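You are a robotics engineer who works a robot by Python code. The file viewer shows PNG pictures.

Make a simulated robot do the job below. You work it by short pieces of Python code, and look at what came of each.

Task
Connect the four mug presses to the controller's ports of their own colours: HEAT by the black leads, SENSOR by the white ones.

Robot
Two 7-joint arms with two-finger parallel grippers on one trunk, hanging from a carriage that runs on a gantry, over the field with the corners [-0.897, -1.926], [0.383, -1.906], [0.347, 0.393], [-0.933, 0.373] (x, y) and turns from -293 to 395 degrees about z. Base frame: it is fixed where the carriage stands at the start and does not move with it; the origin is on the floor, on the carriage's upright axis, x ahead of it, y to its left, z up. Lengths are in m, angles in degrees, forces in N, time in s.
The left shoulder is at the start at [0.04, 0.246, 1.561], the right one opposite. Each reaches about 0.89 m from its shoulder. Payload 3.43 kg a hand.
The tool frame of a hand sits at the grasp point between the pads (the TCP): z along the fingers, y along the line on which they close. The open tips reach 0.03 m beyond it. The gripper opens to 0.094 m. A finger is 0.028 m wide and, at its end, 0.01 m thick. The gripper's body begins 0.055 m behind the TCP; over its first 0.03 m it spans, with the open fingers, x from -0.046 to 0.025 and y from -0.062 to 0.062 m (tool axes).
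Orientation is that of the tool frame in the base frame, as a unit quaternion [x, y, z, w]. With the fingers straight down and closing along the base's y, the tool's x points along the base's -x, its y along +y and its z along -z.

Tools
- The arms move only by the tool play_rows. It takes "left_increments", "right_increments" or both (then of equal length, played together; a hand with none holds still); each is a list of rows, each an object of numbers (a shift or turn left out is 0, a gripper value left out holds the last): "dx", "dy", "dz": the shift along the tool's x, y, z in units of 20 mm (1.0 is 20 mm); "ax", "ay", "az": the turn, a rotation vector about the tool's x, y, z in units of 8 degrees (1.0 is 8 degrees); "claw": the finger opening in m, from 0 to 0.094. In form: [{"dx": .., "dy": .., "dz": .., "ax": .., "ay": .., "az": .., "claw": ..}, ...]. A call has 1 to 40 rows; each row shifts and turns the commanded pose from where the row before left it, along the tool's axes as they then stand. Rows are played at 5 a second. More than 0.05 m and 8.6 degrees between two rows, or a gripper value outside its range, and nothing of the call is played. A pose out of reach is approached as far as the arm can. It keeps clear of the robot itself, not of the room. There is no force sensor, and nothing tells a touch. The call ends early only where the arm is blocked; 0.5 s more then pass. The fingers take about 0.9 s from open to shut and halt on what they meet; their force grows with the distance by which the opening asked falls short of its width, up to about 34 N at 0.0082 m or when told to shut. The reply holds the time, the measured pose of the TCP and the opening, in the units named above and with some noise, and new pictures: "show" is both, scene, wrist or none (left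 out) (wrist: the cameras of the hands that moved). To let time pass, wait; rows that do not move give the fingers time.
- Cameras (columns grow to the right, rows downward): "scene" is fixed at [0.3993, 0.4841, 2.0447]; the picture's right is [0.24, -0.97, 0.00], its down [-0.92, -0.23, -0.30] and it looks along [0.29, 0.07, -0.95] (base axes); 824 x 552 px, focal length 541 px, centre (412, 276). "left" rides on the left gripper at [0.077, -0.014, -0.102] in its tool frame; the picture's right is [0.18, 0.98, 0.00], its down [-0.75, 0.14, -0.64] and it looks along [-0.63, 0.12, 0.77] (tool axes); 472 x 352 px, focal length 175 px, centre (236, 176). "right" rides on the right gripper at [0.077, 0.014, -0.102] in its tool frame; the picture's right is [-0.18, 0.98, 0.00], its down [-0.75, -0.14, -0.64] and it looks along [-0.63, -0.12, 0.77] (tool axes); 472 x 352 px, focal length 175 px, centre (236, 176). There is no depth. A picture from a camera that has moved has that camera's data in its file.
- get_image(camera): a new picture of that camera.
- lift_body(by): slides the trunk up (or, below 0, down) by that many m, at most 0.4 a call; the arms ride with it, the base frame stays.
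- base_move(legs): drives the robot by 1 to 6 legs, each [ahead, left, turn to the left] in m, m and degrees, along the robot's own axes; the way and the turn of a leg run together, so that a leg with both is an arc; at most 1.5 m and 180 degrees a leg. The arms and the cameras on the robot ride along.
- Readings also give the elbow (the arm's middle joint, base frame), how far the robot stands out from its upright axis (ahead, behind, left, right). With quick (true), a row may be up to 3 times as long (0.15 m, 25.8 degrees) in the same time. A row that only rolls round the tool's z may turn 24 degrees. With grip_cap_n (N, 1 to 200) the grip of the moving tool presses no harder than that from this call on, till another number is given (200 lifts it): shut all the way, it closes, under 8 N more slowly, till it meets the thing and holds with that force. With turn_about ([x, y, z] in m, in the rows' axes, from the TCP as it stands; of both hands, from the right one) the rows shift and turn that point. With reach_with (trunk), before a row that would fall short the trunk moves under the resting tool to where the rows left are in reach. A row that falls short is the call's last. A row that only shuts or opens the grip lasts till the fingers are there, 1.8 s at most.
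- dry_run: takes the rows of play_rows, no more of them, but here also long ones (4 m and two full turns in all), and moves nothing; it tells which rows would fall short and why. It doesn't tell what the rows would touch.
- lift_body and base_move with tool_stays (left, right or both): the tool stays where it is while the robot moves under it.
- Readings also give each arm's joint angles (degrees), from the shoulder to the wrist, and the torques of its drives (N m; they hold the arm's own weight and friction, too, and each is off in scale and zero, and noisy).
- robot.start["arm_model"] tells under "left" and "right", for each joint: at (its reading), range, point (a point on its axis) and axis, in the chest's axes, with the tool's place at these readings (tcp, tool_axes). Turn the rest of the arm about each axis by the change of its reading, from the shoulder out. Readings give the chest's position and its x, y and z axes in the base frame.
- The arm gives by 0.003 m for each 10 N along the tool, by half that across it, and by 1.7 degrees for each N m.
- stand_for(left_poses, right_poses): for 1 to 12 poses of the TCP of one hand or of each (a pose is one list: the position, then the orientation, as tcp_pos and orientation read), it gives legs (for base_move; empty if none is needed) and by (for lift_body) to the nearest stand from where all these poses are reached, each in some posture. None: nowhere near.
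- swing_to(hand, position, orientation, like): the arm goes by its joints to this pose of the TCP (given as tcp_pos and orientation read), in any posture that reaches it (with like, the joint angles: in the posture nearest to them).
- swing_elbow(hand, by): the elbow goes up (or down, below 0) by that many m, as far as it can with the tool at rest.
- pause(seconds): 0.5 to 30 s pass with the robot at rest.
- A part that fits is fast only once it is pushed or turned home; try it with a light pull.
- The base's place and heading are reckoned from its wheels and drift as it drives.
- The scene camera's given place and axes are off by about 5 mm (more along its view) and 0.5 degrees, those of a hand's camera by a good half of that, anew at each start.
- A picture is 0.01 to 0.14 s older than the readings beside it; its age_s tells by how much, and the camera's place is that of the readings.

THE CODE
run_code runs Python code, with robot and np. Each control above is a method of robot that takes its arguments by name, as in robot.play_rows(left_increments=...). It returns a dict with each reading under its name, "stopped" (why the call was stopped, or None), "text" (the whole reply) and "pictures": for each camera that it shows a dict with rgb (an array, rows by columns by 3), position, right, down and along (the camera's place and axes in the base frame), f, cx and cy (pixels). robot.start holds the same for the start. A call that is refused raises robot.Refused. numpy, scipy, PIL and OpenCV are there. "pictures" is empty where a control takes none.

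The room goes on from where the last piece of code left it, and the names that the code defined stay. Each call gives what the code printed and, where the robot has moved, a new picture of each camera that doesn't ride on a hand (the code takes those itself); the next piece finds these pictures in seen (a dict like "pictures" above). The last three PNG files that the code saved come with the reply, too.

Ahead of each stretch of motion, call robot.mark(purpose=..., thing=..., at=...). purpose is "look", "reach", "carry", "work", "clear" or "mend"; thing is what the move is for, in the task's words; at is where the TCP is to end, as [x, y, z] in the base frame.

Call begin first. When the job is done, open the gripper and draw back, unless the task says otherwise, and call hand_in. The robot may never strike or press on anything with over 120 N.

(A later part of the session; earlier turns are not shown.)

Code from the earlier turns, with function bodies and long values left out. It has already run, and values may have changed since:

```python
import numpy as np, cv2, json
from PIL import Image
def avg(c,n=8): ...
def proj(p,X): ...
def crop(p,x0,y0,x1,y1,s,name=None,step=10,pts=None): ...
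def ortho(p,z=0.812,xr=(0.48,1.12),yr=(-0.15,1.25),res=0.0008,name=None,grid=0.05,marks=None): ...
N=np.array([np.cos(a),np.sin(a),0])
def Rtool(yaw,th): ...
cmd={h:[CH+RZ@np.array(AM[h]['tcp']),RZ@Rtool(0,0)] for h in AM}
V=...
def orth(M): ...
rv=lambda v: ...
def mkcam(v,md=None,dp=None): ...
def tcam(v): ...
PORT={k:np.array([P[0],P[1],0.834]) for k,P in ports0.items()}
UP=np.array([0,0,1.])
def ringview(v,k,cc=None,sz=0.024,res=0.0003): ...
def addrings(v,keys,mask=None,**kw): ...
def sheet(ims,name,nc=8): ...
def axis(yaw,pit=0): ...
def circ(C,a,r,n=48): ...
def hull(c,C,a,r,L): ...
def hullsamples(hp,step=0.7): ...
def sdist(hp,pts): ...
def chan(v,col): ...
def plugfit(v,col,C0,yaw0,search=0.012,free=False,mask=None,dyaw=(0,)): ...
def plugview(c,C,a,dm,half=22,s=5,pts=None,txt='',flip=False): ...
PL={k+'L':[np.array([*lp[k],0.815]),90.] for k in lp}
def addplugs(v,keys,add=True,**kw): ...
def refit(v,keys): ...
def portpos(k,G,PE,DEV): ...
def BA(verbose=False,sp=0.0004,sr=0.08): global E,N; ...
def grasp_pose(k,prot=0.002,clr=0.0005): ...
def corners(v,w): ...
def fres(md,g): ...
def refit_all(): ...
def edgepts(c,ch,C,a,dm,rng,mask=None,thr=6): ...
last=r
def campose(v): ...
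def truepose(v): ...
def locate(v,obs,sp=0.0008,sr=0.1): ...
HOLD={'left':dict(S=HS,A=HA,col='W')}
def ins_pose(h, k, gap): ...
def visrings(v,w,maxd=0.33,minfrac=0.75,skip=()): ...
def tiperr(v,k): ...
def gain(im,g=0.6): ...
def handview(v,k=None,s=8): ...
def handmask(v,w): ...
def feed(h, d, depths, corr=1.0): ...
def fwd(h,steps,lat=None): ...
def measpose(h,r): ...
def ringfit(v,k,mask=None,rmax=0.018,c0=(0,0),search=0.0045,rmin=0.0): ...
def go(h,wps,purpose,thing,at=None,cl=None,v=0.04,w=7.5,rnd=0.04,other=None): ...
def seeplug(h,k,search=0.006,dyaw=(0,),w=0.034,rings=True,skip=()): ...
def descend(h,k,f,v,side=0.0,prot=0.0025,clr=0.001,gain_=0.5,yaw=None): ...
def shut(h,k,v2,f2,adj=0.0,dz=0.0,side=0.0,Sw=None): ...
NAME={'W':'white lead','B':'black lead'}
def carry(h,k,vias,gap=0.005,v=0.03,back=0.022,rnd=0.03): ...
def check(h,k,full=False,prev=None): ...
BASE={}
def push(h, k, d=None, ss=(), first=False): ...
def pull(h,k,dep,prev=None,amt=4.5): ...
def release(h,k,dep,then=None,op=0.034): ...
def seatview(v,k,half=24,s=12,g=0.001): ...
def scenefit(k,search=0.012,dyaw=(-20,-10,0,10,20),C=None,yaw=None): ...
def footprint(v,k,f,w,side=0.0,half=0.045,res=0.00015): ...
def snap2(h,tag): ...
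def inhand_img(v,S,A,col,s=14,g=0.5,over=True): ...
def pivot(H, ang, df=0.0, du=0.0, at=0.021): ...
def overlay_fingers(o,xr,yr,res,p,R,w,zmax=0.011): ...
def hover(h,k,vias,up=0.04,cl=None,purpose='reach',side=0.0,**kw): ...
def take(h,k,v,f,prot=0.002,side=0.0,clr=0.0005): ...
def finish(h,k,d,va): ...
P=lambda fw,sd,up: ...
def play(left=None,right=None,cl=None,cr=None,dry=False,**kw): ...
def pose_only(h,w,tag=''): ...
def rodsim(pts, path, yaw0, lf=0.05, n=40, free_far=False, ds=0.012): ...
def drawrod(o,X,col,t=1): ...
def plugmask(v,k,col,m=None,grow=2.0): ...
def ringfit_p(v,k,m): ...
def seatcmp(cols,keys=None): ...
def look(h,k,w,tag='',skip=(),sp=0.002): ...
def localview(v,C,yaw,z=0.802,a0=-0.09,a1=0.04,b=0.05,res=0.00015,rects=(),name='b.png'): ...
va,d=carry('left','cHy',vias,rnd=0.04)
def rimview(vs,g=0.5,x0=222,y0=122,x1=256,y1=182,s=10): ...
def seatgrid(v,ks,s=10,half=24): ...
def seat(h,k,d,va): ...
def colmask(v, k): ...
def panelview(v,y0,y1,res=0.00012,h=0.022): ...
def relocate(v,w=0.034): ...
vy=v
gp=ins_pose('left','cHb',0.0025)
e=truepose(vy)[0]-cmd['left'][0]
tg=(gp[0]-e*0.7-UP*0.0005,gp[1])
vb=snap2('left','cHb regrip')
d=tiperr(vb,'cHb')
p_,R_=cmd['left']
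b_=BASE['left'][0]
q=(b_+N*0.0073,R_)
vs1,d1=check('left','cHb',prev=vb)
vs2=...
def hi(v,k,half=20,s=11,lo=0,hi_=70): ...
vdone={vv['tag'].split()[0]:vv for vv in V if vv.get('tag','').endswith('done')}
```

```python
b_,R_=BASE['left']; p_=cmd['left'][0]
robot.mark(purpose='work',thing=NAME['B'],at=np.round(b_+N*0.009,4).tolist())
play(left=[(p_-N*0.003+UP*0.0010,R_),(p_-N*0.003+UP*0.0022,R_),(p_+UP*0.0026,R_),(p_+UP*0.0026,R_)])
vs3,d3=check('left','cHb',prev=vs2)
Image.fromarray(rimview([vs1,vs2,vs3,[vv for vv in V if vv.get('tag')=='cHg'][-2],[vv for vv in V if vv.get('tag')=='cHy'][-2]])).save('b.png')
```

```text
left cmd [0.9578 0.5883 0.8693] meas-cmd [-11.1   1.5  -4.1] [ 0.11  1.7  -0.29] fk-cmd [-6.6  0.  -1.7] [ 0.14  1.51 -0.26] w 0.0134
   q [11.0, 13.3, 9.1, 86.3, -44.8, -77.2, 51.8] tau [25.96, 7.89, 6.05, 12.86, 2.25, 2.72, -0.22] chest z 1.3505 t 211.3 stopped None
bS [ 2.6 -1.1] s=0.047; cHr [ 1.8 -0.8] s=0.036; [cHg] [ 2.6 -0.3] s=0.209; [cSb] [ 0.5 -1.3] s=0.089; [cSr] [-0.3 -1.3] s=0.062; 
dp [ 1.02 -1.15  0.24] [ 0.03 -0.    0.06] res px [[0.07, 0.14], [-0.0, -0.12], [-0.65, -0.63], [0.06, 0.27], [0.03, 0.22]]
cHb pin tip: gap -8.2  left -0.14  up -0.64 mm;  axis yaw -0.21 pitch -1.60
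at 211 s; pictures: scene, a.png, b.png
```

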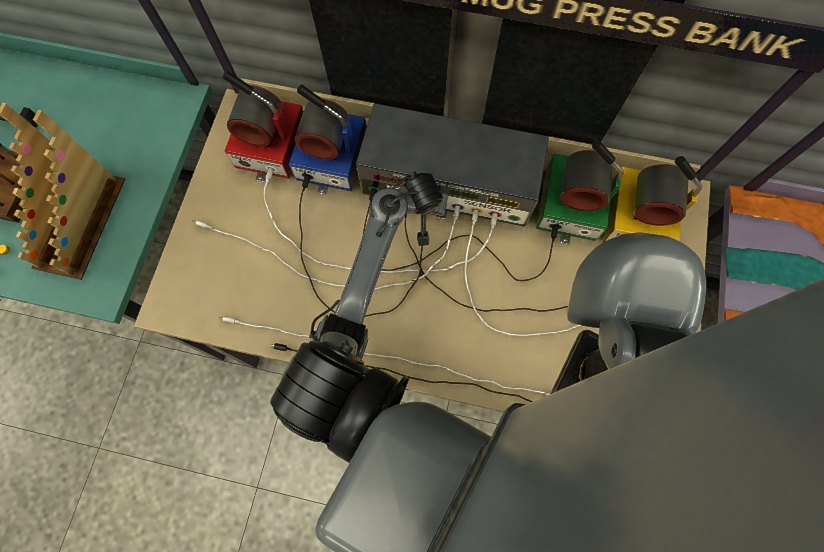

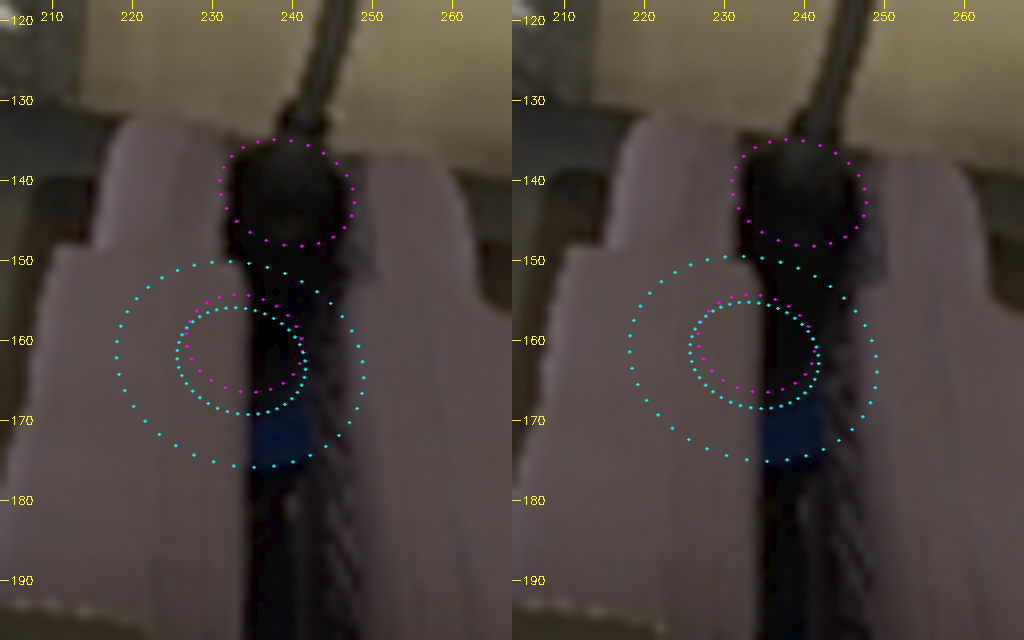

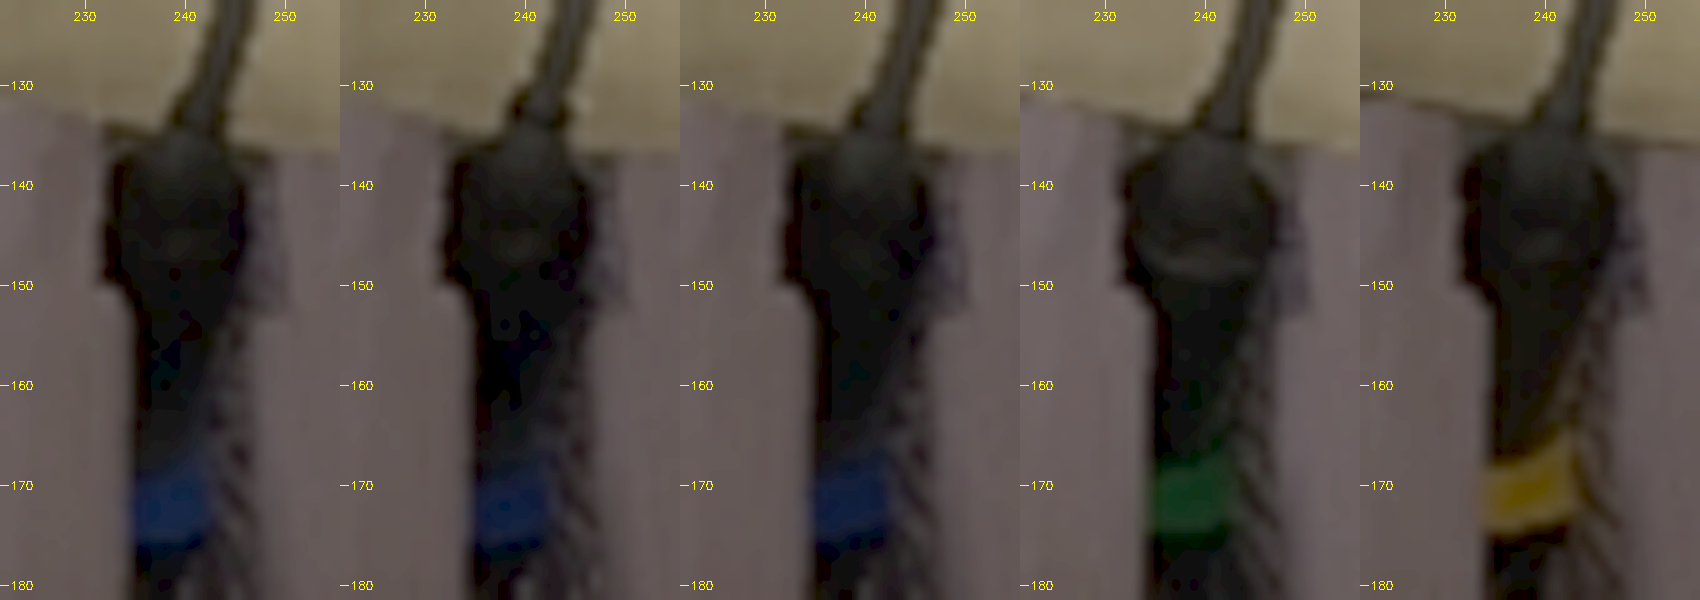

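```python
ve,d=pull('left','cHb',7.3,prev=vs3,amt=5.0)
Image.fromarray(rimview([vs1,vs2,vs3,ve])).save('b.png')
```

```text
left cmd [0.9391 0.588  0.8632] meas-cmd [5.4 1.4 1.7] [-0.08 -0.62  0.25] fk-cmd [ 2.6 -0.1  0.9] [-0.13 -0.48  0.11] w 0.0134
   q [7.9, 14.7, 7.2, 89.3, -42.3, -74.7, 52.7] tau [10.94, 4.61, 2.23, 9.11, -0.42, -0.61, -0.15] chest z 1.3505 t 212.4 stopped None
bS [ 3.4 -1.9] s=0.046; cHr [ 1.6 -1.6] s=0.039; [cHg] [ 2.4 -0.9] s=0.245; [cSb] [-0.1 -2.1] s=0.094; [cSr] [-1.  -1.8] s=0.066; 
dp [ 1.48 -0.46  0.72] [ 0.   -0.   -0.02] res px [[-0.02, 0.09], [0.02, -0.13], [-0.05, 0.32], [-0.01, 0.07]]
cHb pin tip: gap -6.5  left -0.09  up 0.30 mm;  axis yaw 0.17 pitch 0.55
depth before 7.3 under pull 6.5
at 212 s; pictures: scene, a.png, b.png
```

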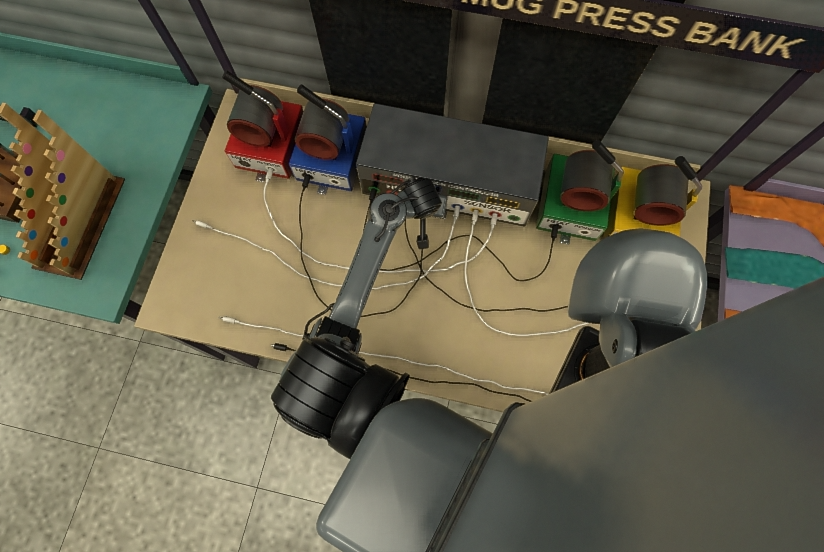

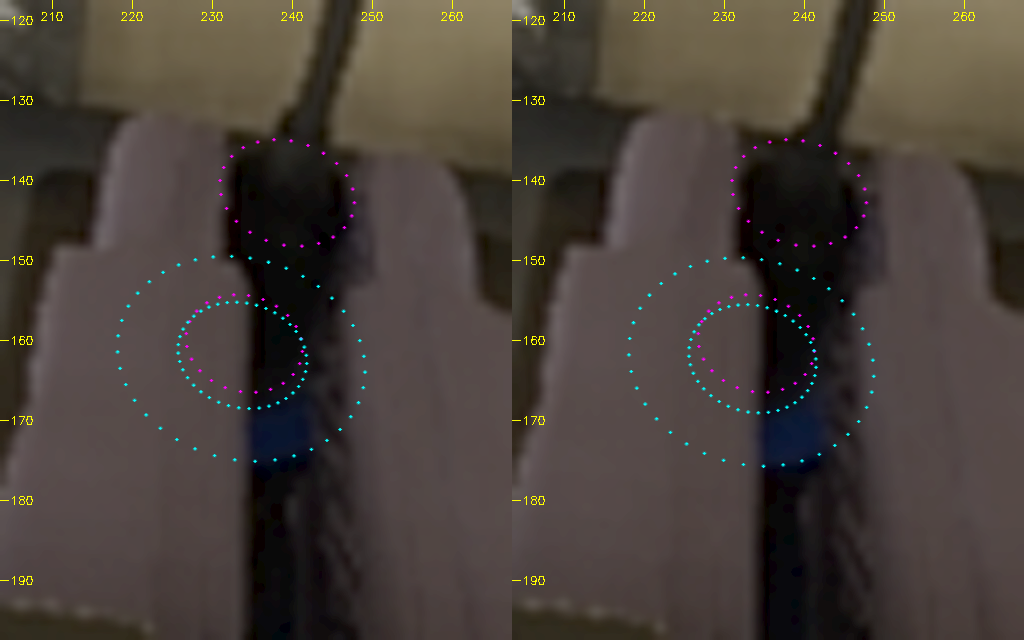

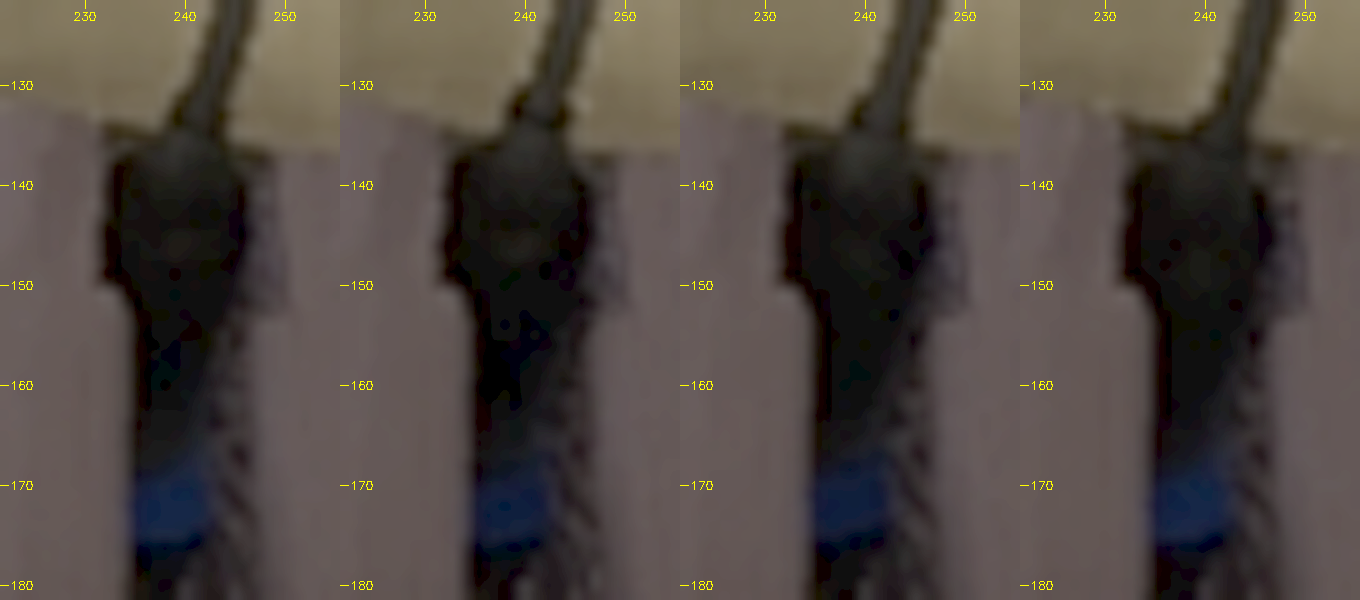

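```python
v=release('left','cHb',7.0); relocate(v); vhb=v
Image.fromarray(np.hstack([hi(vdone['cHb'],'cHb'),hi(v,'cHb'),hi(vy,'cHy'),hi(v,'cHg')])).save('b.png')
S1=avg('scene',6); S1['h']='scene'
ortho(mkcam(S1),z=0.803,name='a.png')
```

```text
left cmd [0.9138 0.5876 0.8941] meas-cmd [0.9 0.7 1.3] [-0.08 -0.15 -0.44] fk-cmd [-1.5  0.4  0.6] [ 0.02  0.02 -0.21] w 0.0343
   q [5.3, 7.2, 15.9, 98.6, -50.2, -83.2, 51.5] tau [13.1, 4.62, 1.67, 8.48, 0.3, 0.26, -0.1] chest z 1.3501 t 214.1 stopped None
dp [-0.23 -0.57  0.47] [-0.03 -0.   -0.  ] res px [[0.0, -0.02], [-0.03, 0.03]]
cHg [0.2 0.6]; cHr [-0.  0.]; cHb [0.1 0.4]; cSb [ 0.1 -0.7]; cSr [ 0.1 -0.2]; cSg [ 0. -0.]; dp [-0.24 -0.67  0.46] [-0.03 -0.    0.02] res px [[-0.18, -0.33], [0.05, 0.02], [-0.01, -0.28], [-0.16, 0.46], [-0.18, 0.11], [0.02, -0.01]]
at 214 s; pictures: scene, c.png, b.png, a.png
```

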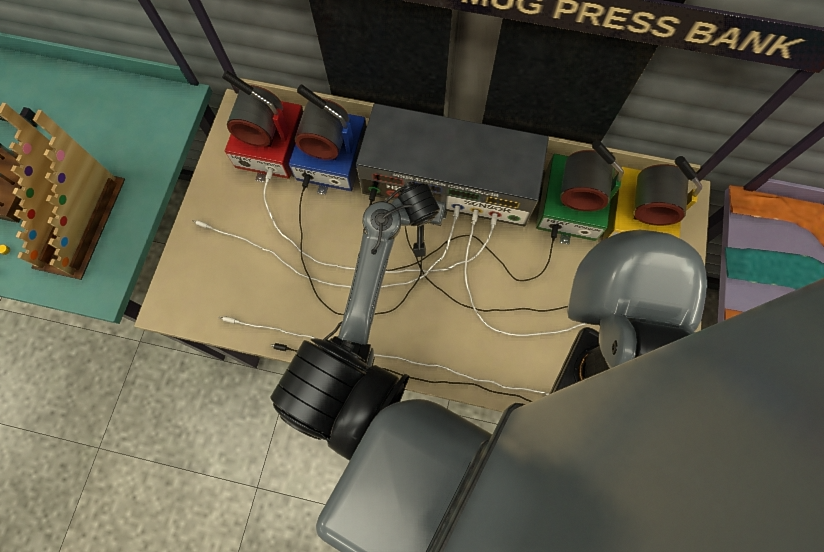

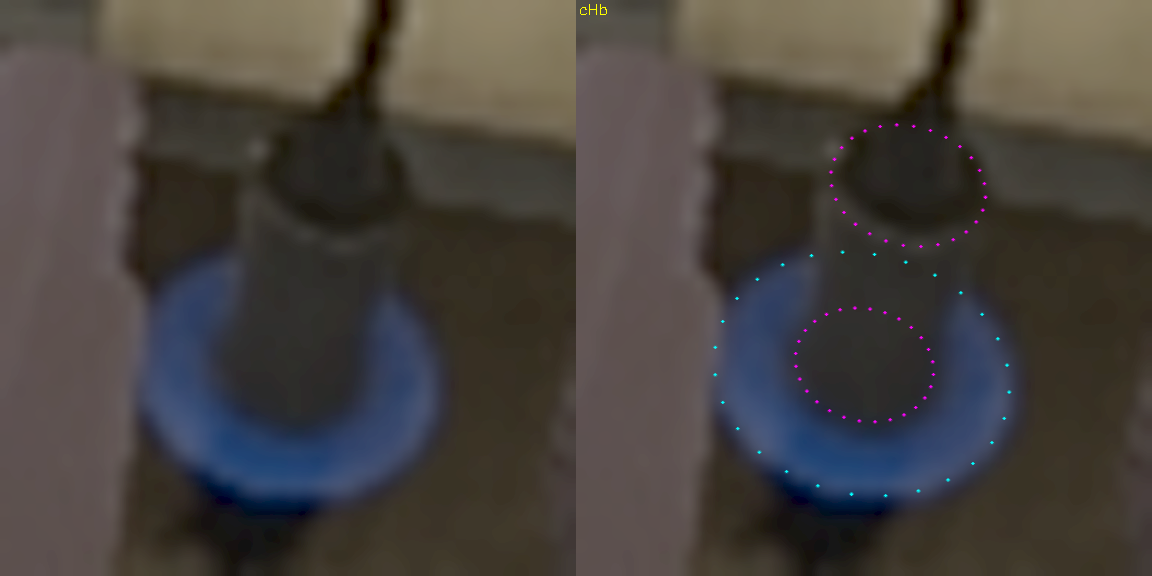

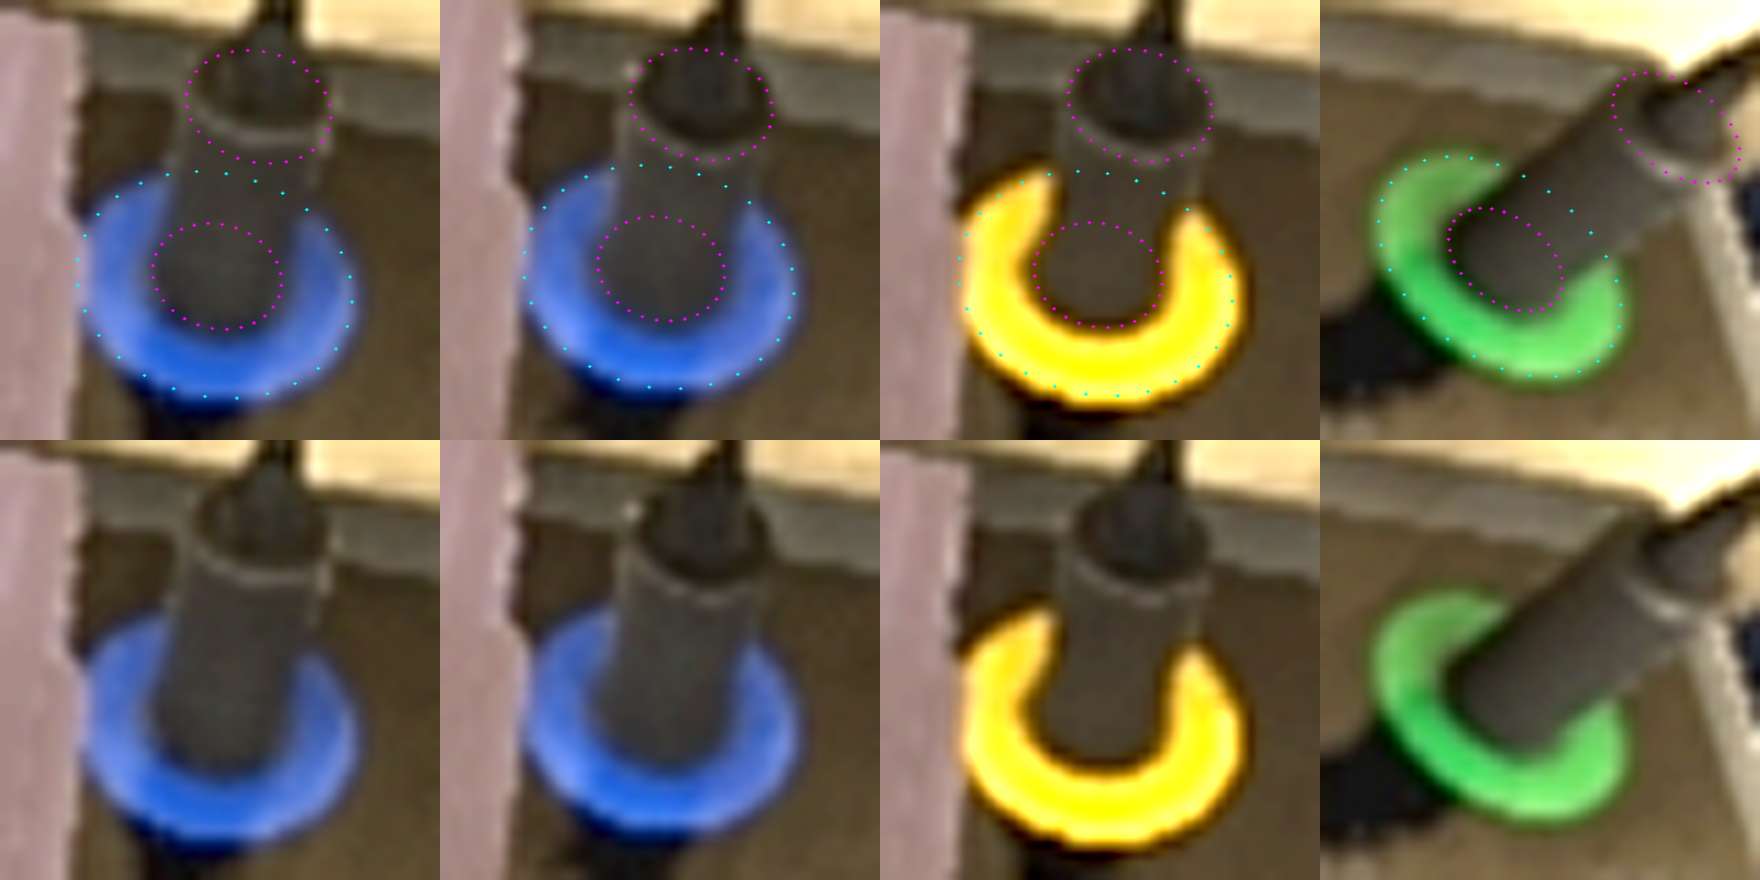

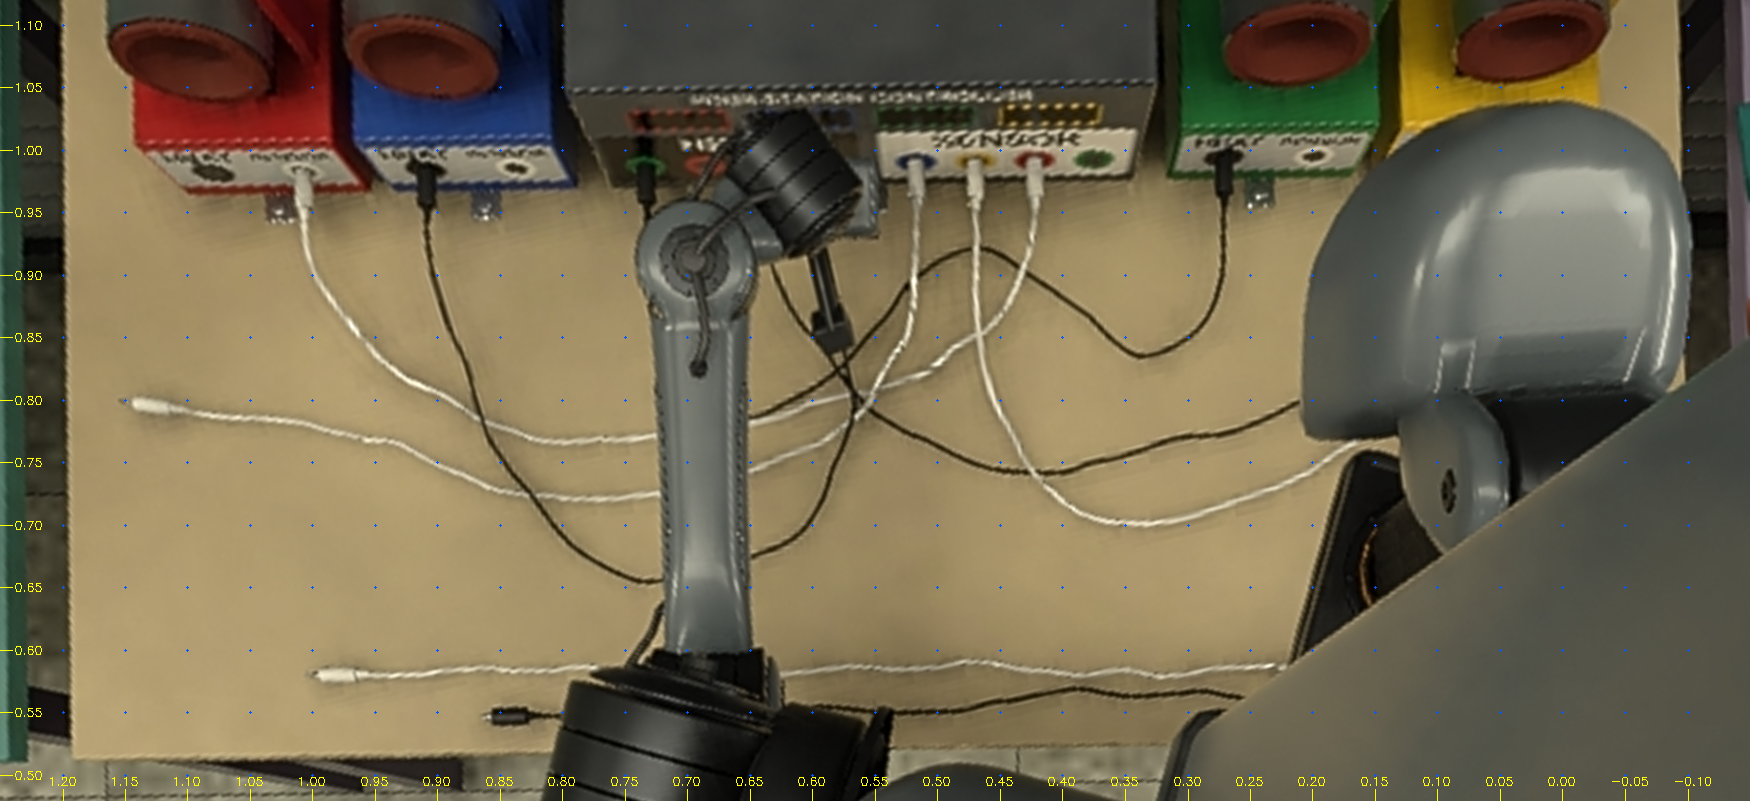

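```python
S=scenefit('W2L',search=0.008); Image.open('b.png').save('a.png')
base=ortho(mkcam(S1),z=0.803)
pts=[(0.93,0.516),(0.88,0.519),(0.84,0.528),(0.80,0.553),(0.77,0.585),(0.745,0.645),(0.726,0.72),(0.722,0.78),(0.728,0.85),(0.748,0.895),(0.765,0.94),(0.778,1.0),(0.787,1.06),(0.793,1.10)]
o=base.copy()
for pa,c in zip([[(0.83,1.05,50),(0.85,0.95,15),(0.865,0.85,0),(0.89,0.828,0),(0.935,0.827,0)],[(0.81,1.02,60),(0.81,0.92,25),(0.83,0.84,0),(0.89,0.828,0),(0.935,0.827,0)]],[(255,0,0),(0,0,255)]):
    out,L=rodsim(pts,pa,83,lf=0.05)
    for X in out[::6]: drawrod(o,X,c)
    drawrod(o,out[-1],c,2)
Image.fromarray(o[:,:1100]).save('b.png')
```

```text
W2L was [0.7942 1.1242 0.8052] 82.3 scene [0.7942 1.1231 0.8052] 81.4 rms 0.39 n 28
at 214 s; pictures: a.png, b.png
```

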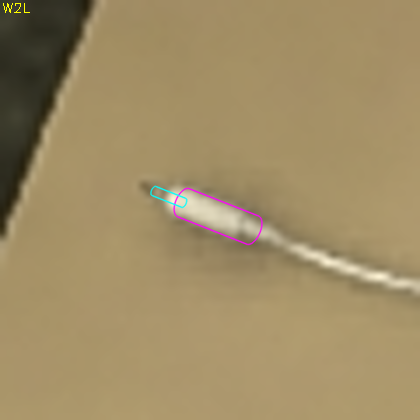

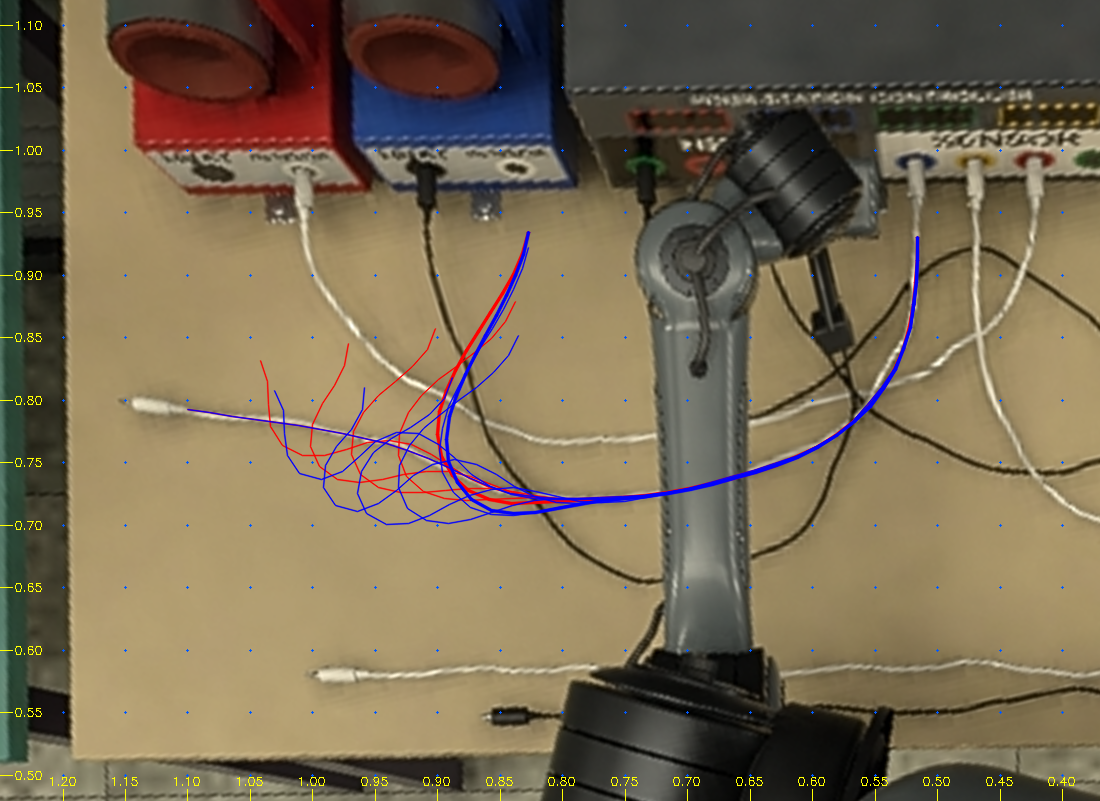

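```python
PL['W2L']=[PL['W2L'][0]+axis(82)*0.003,82.0]
via=[(np.array([0.85,0.66,0.915]),Rtool(8,20)),(np.array([0.80,0.98,0.905]),Rtool(68,20))]
v,f=hover('left','W2L',via,search=0.006,dyaw=(-5,0,5))
```

```text
DRY 16 every row is in reach
left cmd [0.7919 1.1068 0.8733] meas-cmd [0.1 3.4 2.1] [-0.22  0.16 -0.3 ] fk-cmd [-0.8  2.3  1.7] [-0.11  0.03 -0.31] w 0.0343
   q [-1.1, 33.9, 55.9, 63.4, -25.9, -74.5, 65.4] tau [5.2, 18.45, 3.95, 8.59, 0.42, 0.24, -0.19] chest z 1.3503 t 217.8 stopped None
W2L was [0.7946 1.1261 0.8052] 82.0 now [0.7945 1.1265 0.8052] 82.6 rms 0.14 n 59
true-cmd [-0.9  2.3  1.8] tip clearance 42.3
at 218 s; pictures: scene, a.png, b.png
```

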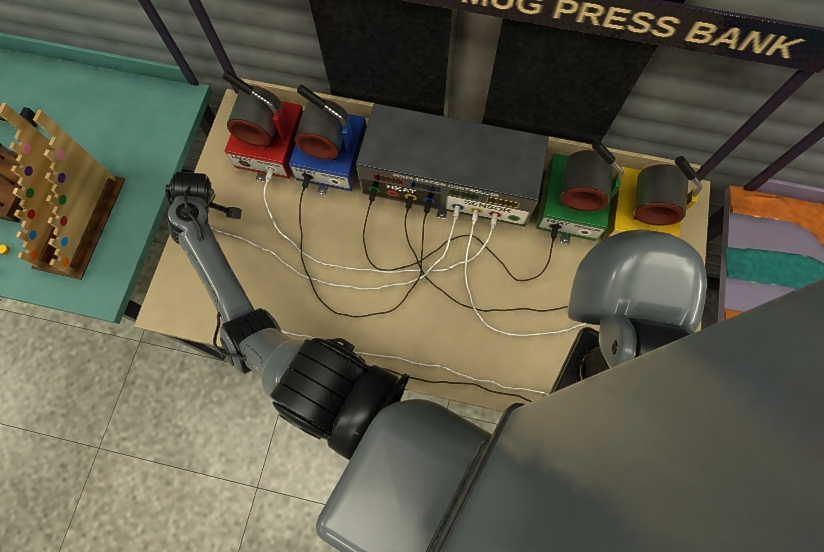

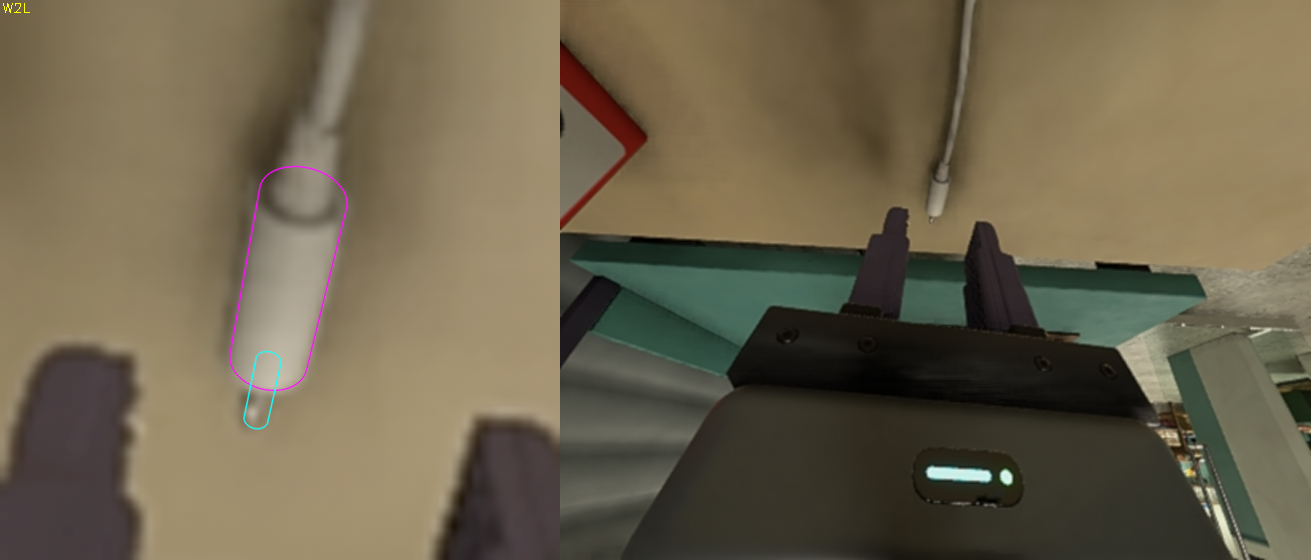

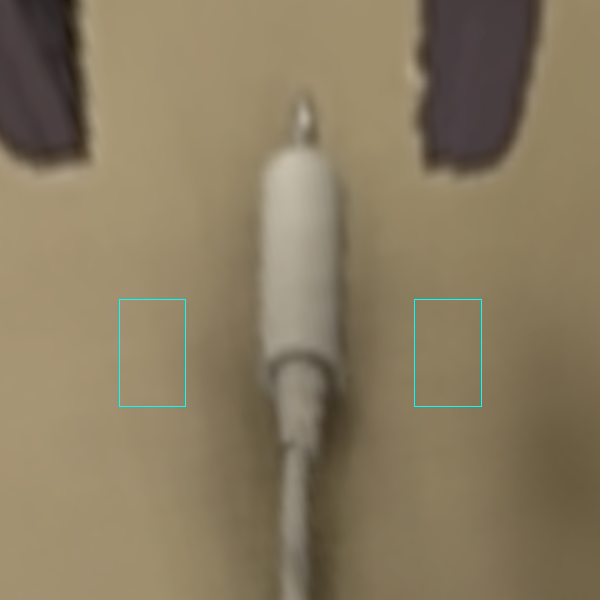

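```python
v2,f2,v3=take('left','W2L',v,f)
print(v3 is not None, last['left_grip_width'])
```

```text
left cmd [0.7938 1.1136 0.8322] meas-cmd [2.1 3.4 2.1] [-0.16  0.14 -0.29] fk-cmd [0.6 0.6 0.4] [-0.07  0.09 -0.32] w 0.0343
   q [0.1, 36.2, 50.5, 53.4, -21.0, -66.6, 64.7] tau [7.11, 18.89, 3.71, 8.03, 0.39, 0.11, -0.14] chest z 1.3503 t 219.1 stopped None
W2L was [0.7945 1.1265 0.8052] 82.6 now [0.7943 1.1254 0.8052] 82.5 rms 0.22 n 59
true-cmd [0.6 1.1 0.8] tip clearance 0.2
protrusion 1.2 side 1.4
low minus hover along axis -1.1
left cmd [0.7938 1.1136 0.8322] meas-cmd [2.2 3.4 2. ] [-0.09 -0.    0.01] fk-cmd [-0.3  0.7 -0.3] [-0.14  0.19 -0.06] w 0.0105
   q [0.1, 36.2, 50.5, 53.3, -20.9, -66.7, 64.8] tau [5.75, 18.36, 3.94, 8.25, 0.4, 0.17, -0.18] chest z 1.3502 t 219.8 stopped None
shoulder in tool [-0.0145  0.      0.0342] lean 19.88 protrusion 1.9 clearance -0.4
True 0.0105
at 220 s; pictures: scene, a.png, b.png
```

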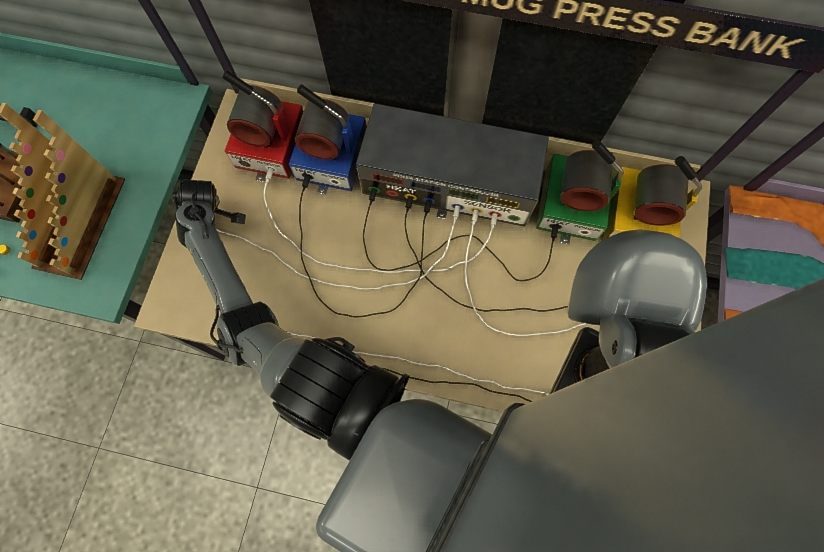

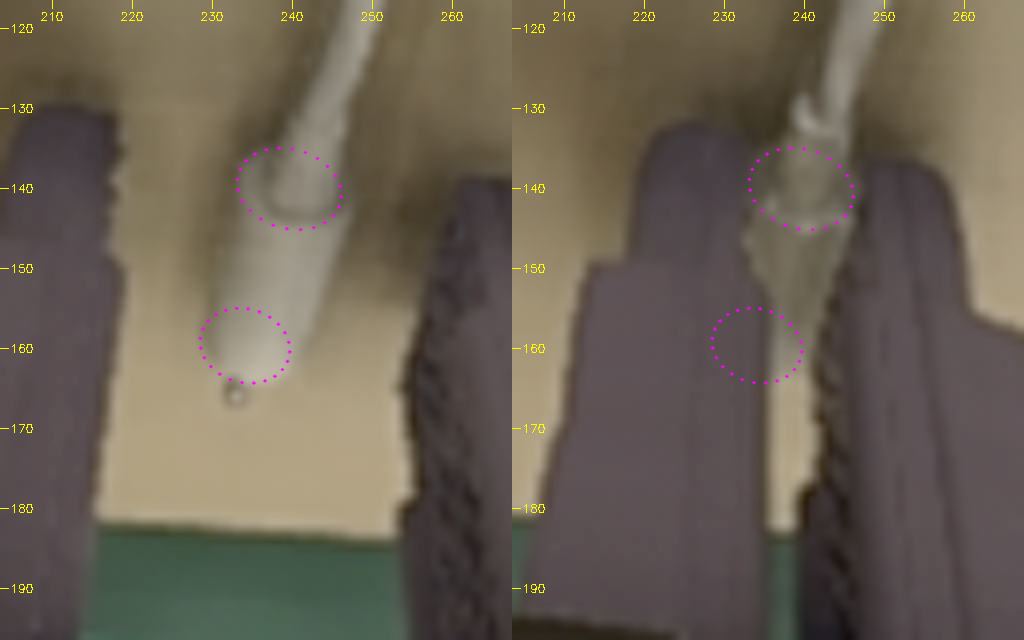

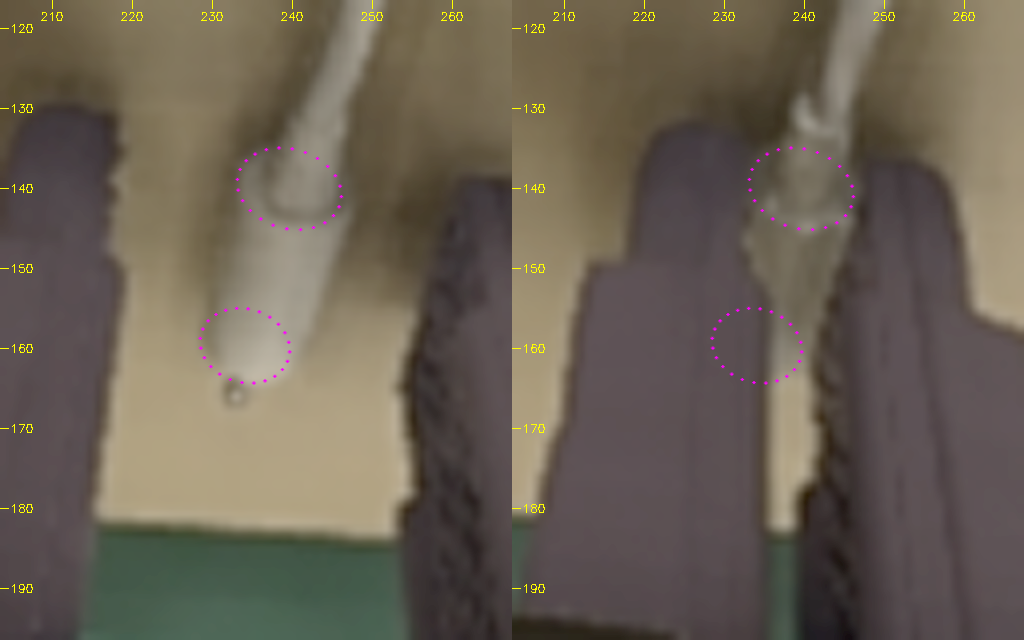

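```python
H=HOLD['left']; H['S']=H['S']-cmd['left'][1].T@UP*0.0005
vias=[(np.array([0.797,1.105,0.856]),Rtool(80,20)),(np.array([0.825,1.04,0.870]),Rtool(52,20)),(np.array([0.838,0.94,0.873]),Rtool(20,20)),(np.array([0.855,0.845,0.873]),Rtool(2,20))]
va,d=carry('left','bS',vias,rnd=0.05)
Image.fromarray(rimview([v3,va],g=0.8)).save('b.png')
```

```text
DRY 17 every row is in reach
left cmd [0.9266 0.8266 0.8664] meas-cmd [1.4 1.7 1.9] [-0.12 -0.16 -0.22] fk-cmd [-0.8  0.8  0.9] [ 0.   -0.13 -0.21] w 0.0105
   q [7.2, 22.4, 39.6, 77.3, -62.0, -66.6, 38.3] tau [10.95, 11.88, 3.26, 8.81, 0.31, 0.39, -0.16] chest z 1.3502 t 223.5 stopped None
rH [ 0.6 -0.1] s=0.037; cHr [0.1 0.1] s=0.051; [bH] [ 0.3 -0.4] s=0.067; [cHg] [0.3 0.3] s=0.182; 
dp [ 0.14 -0.21 -0.11] [ 0.02  0.   -0.02] res px [[-0.01, -0.01], [0.0, -0.01], [0.01, 0.33], [-0.01, -0.21]]
bS pin tip: gap 5.4  left 0.40  up 1.20 mm;  axis yaw -0.24 pitch 0.14
at 224 s; pictures: scene, a.png, b.png
```

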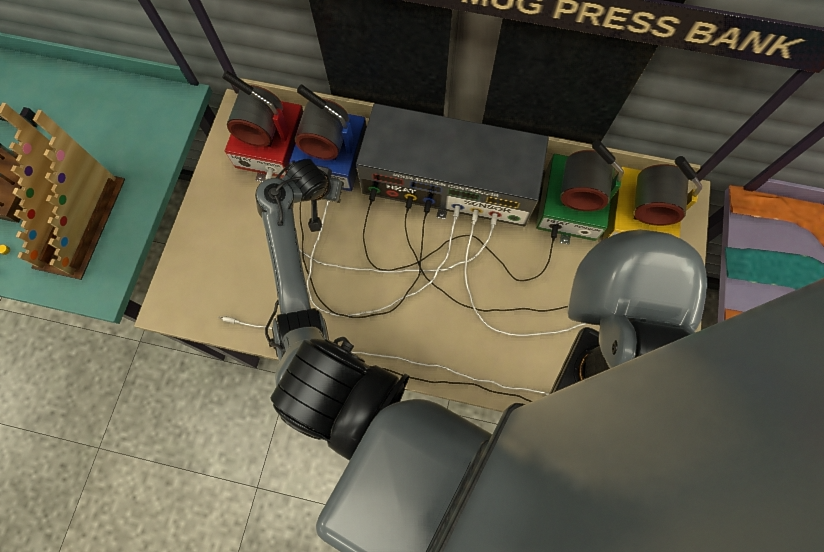

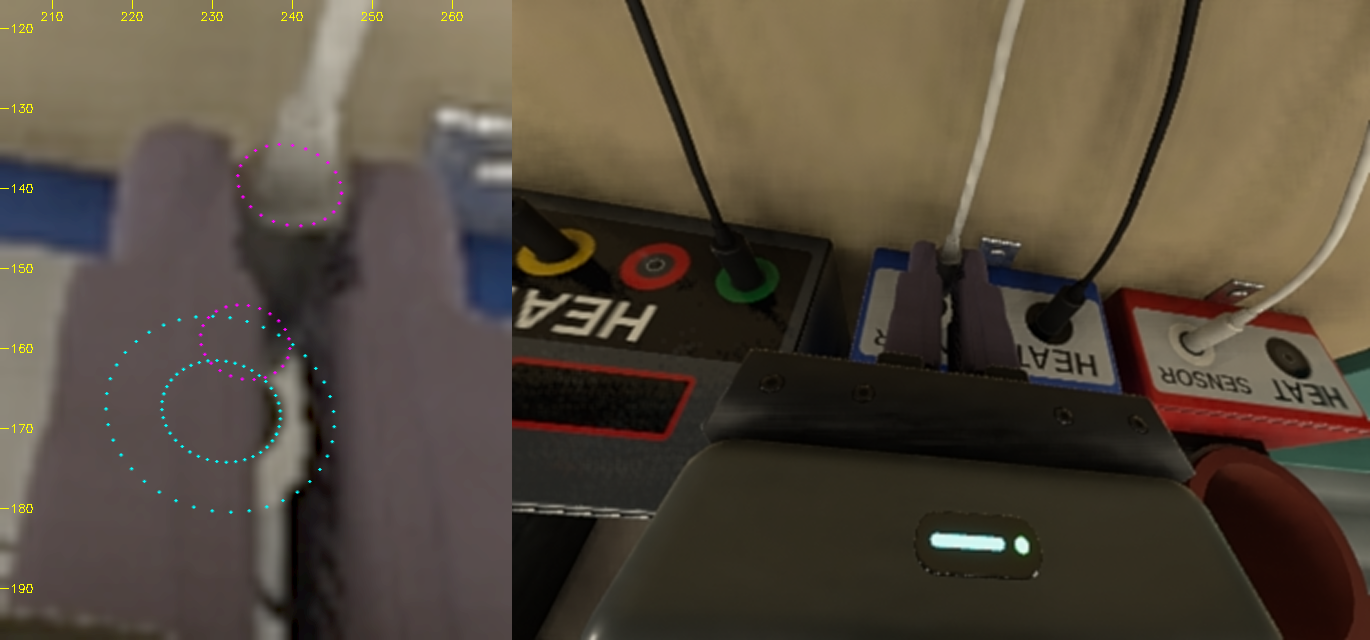

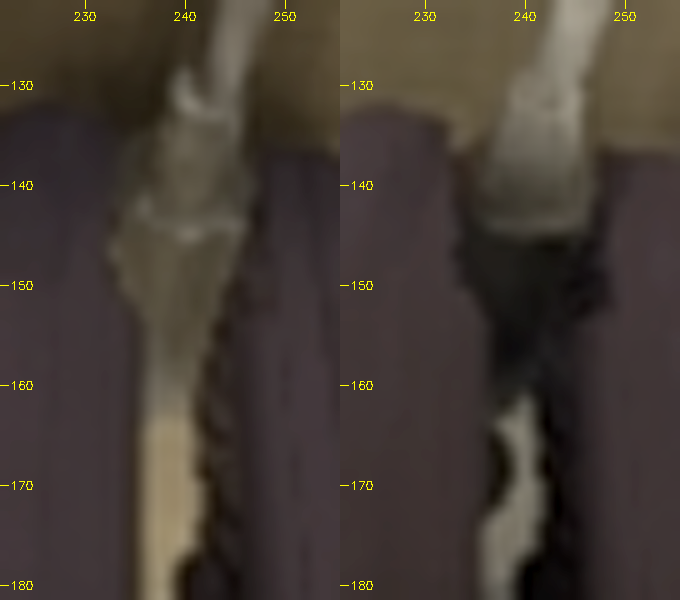

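```python
d=d-UP*0.0004
ve,dep,ok=finish('left','bS',d,va)
print(dep,ok)
Image.fromarray(rimview([vv for vv in V if vv.get('tag')=='bS'][-4:],g=0.7)).save('b.png')
```

```text
left cmd [0.937  0.8264 0.8659] meas-cmd [-0.5  1.7  1.4] [-0.08 -0.05 -0.44] fk-cmd [-1.4  1.2  1.3] [ 0.01 -0.11 -0.41] w 0.0105
   q [8.4, 23.4, 38.1, 75.2, -60.3, -66.0, 37.3] tau [12.7, 13.22, 3.98, 7.67, 0.8, 0.63, -0.13] chest z 1.3508 t 224.6 stopped None
rH [-1.1  1.9] s=0.041; cHr [1.  1.7] s=0.054; [bH] [-0.1  1.5] s=0.077; [cHg] [0.9 2. ] s=0.194; 
dp [-0.75 -0.32 -1.29] [-0.02  0.    0.01] res px [[0.0, -0.04], [0.01, 0.01], [0.02, 0.3], [-0.1, -0.24]]
bS pin tip: gap -3.1  left 0.08  up -0.45 mm;  axis yaw -0.42 pitch 0.07
re-centred [ 0.   -0.08  0.45]
left cmd [0.954  0.8266 0.8688] meas-cmd [-8.8  1.8 -0.9] [ 0.03  1.12 -0.42] fk-cmd [-6.2  0.6 -1.2] [ 0.02  0.95 -0.4 ] w 0.0105
   q [11.0, 24.5, 36.6, 72.0, -59.5, -66.9, 36.8] tau [19.93, 13.69, 3.62, 10.74, 1.89, 2.72, -0.09] chest z 1.3499 t 225.9 stopped None
rH [1.4 0.9] s=0.051; cHr [-0.6  0.5] s=0.061; [bH] [0.7 0.3] s=0.061; [cHg] [-0.2  0.9] s=0.209; 
dp [ 0.74 -0.16 -1.26] [-0.03 -0.    0.01] res px [[-0.0, -0.05], [0.0, 0.03], [-0.03, 0.35], [0.02, -0.3]]
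bS pin tip: gap -12.3  left 0.07  up -0.44 mm;  axis yaw -0.40 pitch -1.04
left cmd [0.9398 0.8264 0.8652] meas-cmd [4.1 1.6 0.7] [-0.11 -0.63 -0.22] fk-cmd [1.8 1.5 0.9] [ 0.01 -0.63 -0.17] w 0.0105
   q [8.7, 23.9, 37.1, 74.4, -58.6, -65.1, 36.7] tau [8.78, 11.93, 3.64, 7.51, -0.35, -0.66, -0.18] chest z 1.3501 t 226.8 stopped None
rH [ 4.  -1.8] s=0.050; cHr [-1.1 -1.4] s=0.054; [bH] [ 1.7 -2.1] s=0.067; [cHg] [-0.4 -1.2] s=0.238; 
dp [ 1.75 -0.46  0.33] [ 0.02 -0.   -0.04] res px [[-0.01, -0.01], [0.0, -0.03], [-0.02, 0.35]]
bS pin tip: gap -12.3  left 0.06  up 0.31 mm;  axis yaw -0.23 pitch 0.63
depth before 12.3 under pull 12.3
12.30127651897669 True
at 227 s; pictures: scene, a.png, b.png
```

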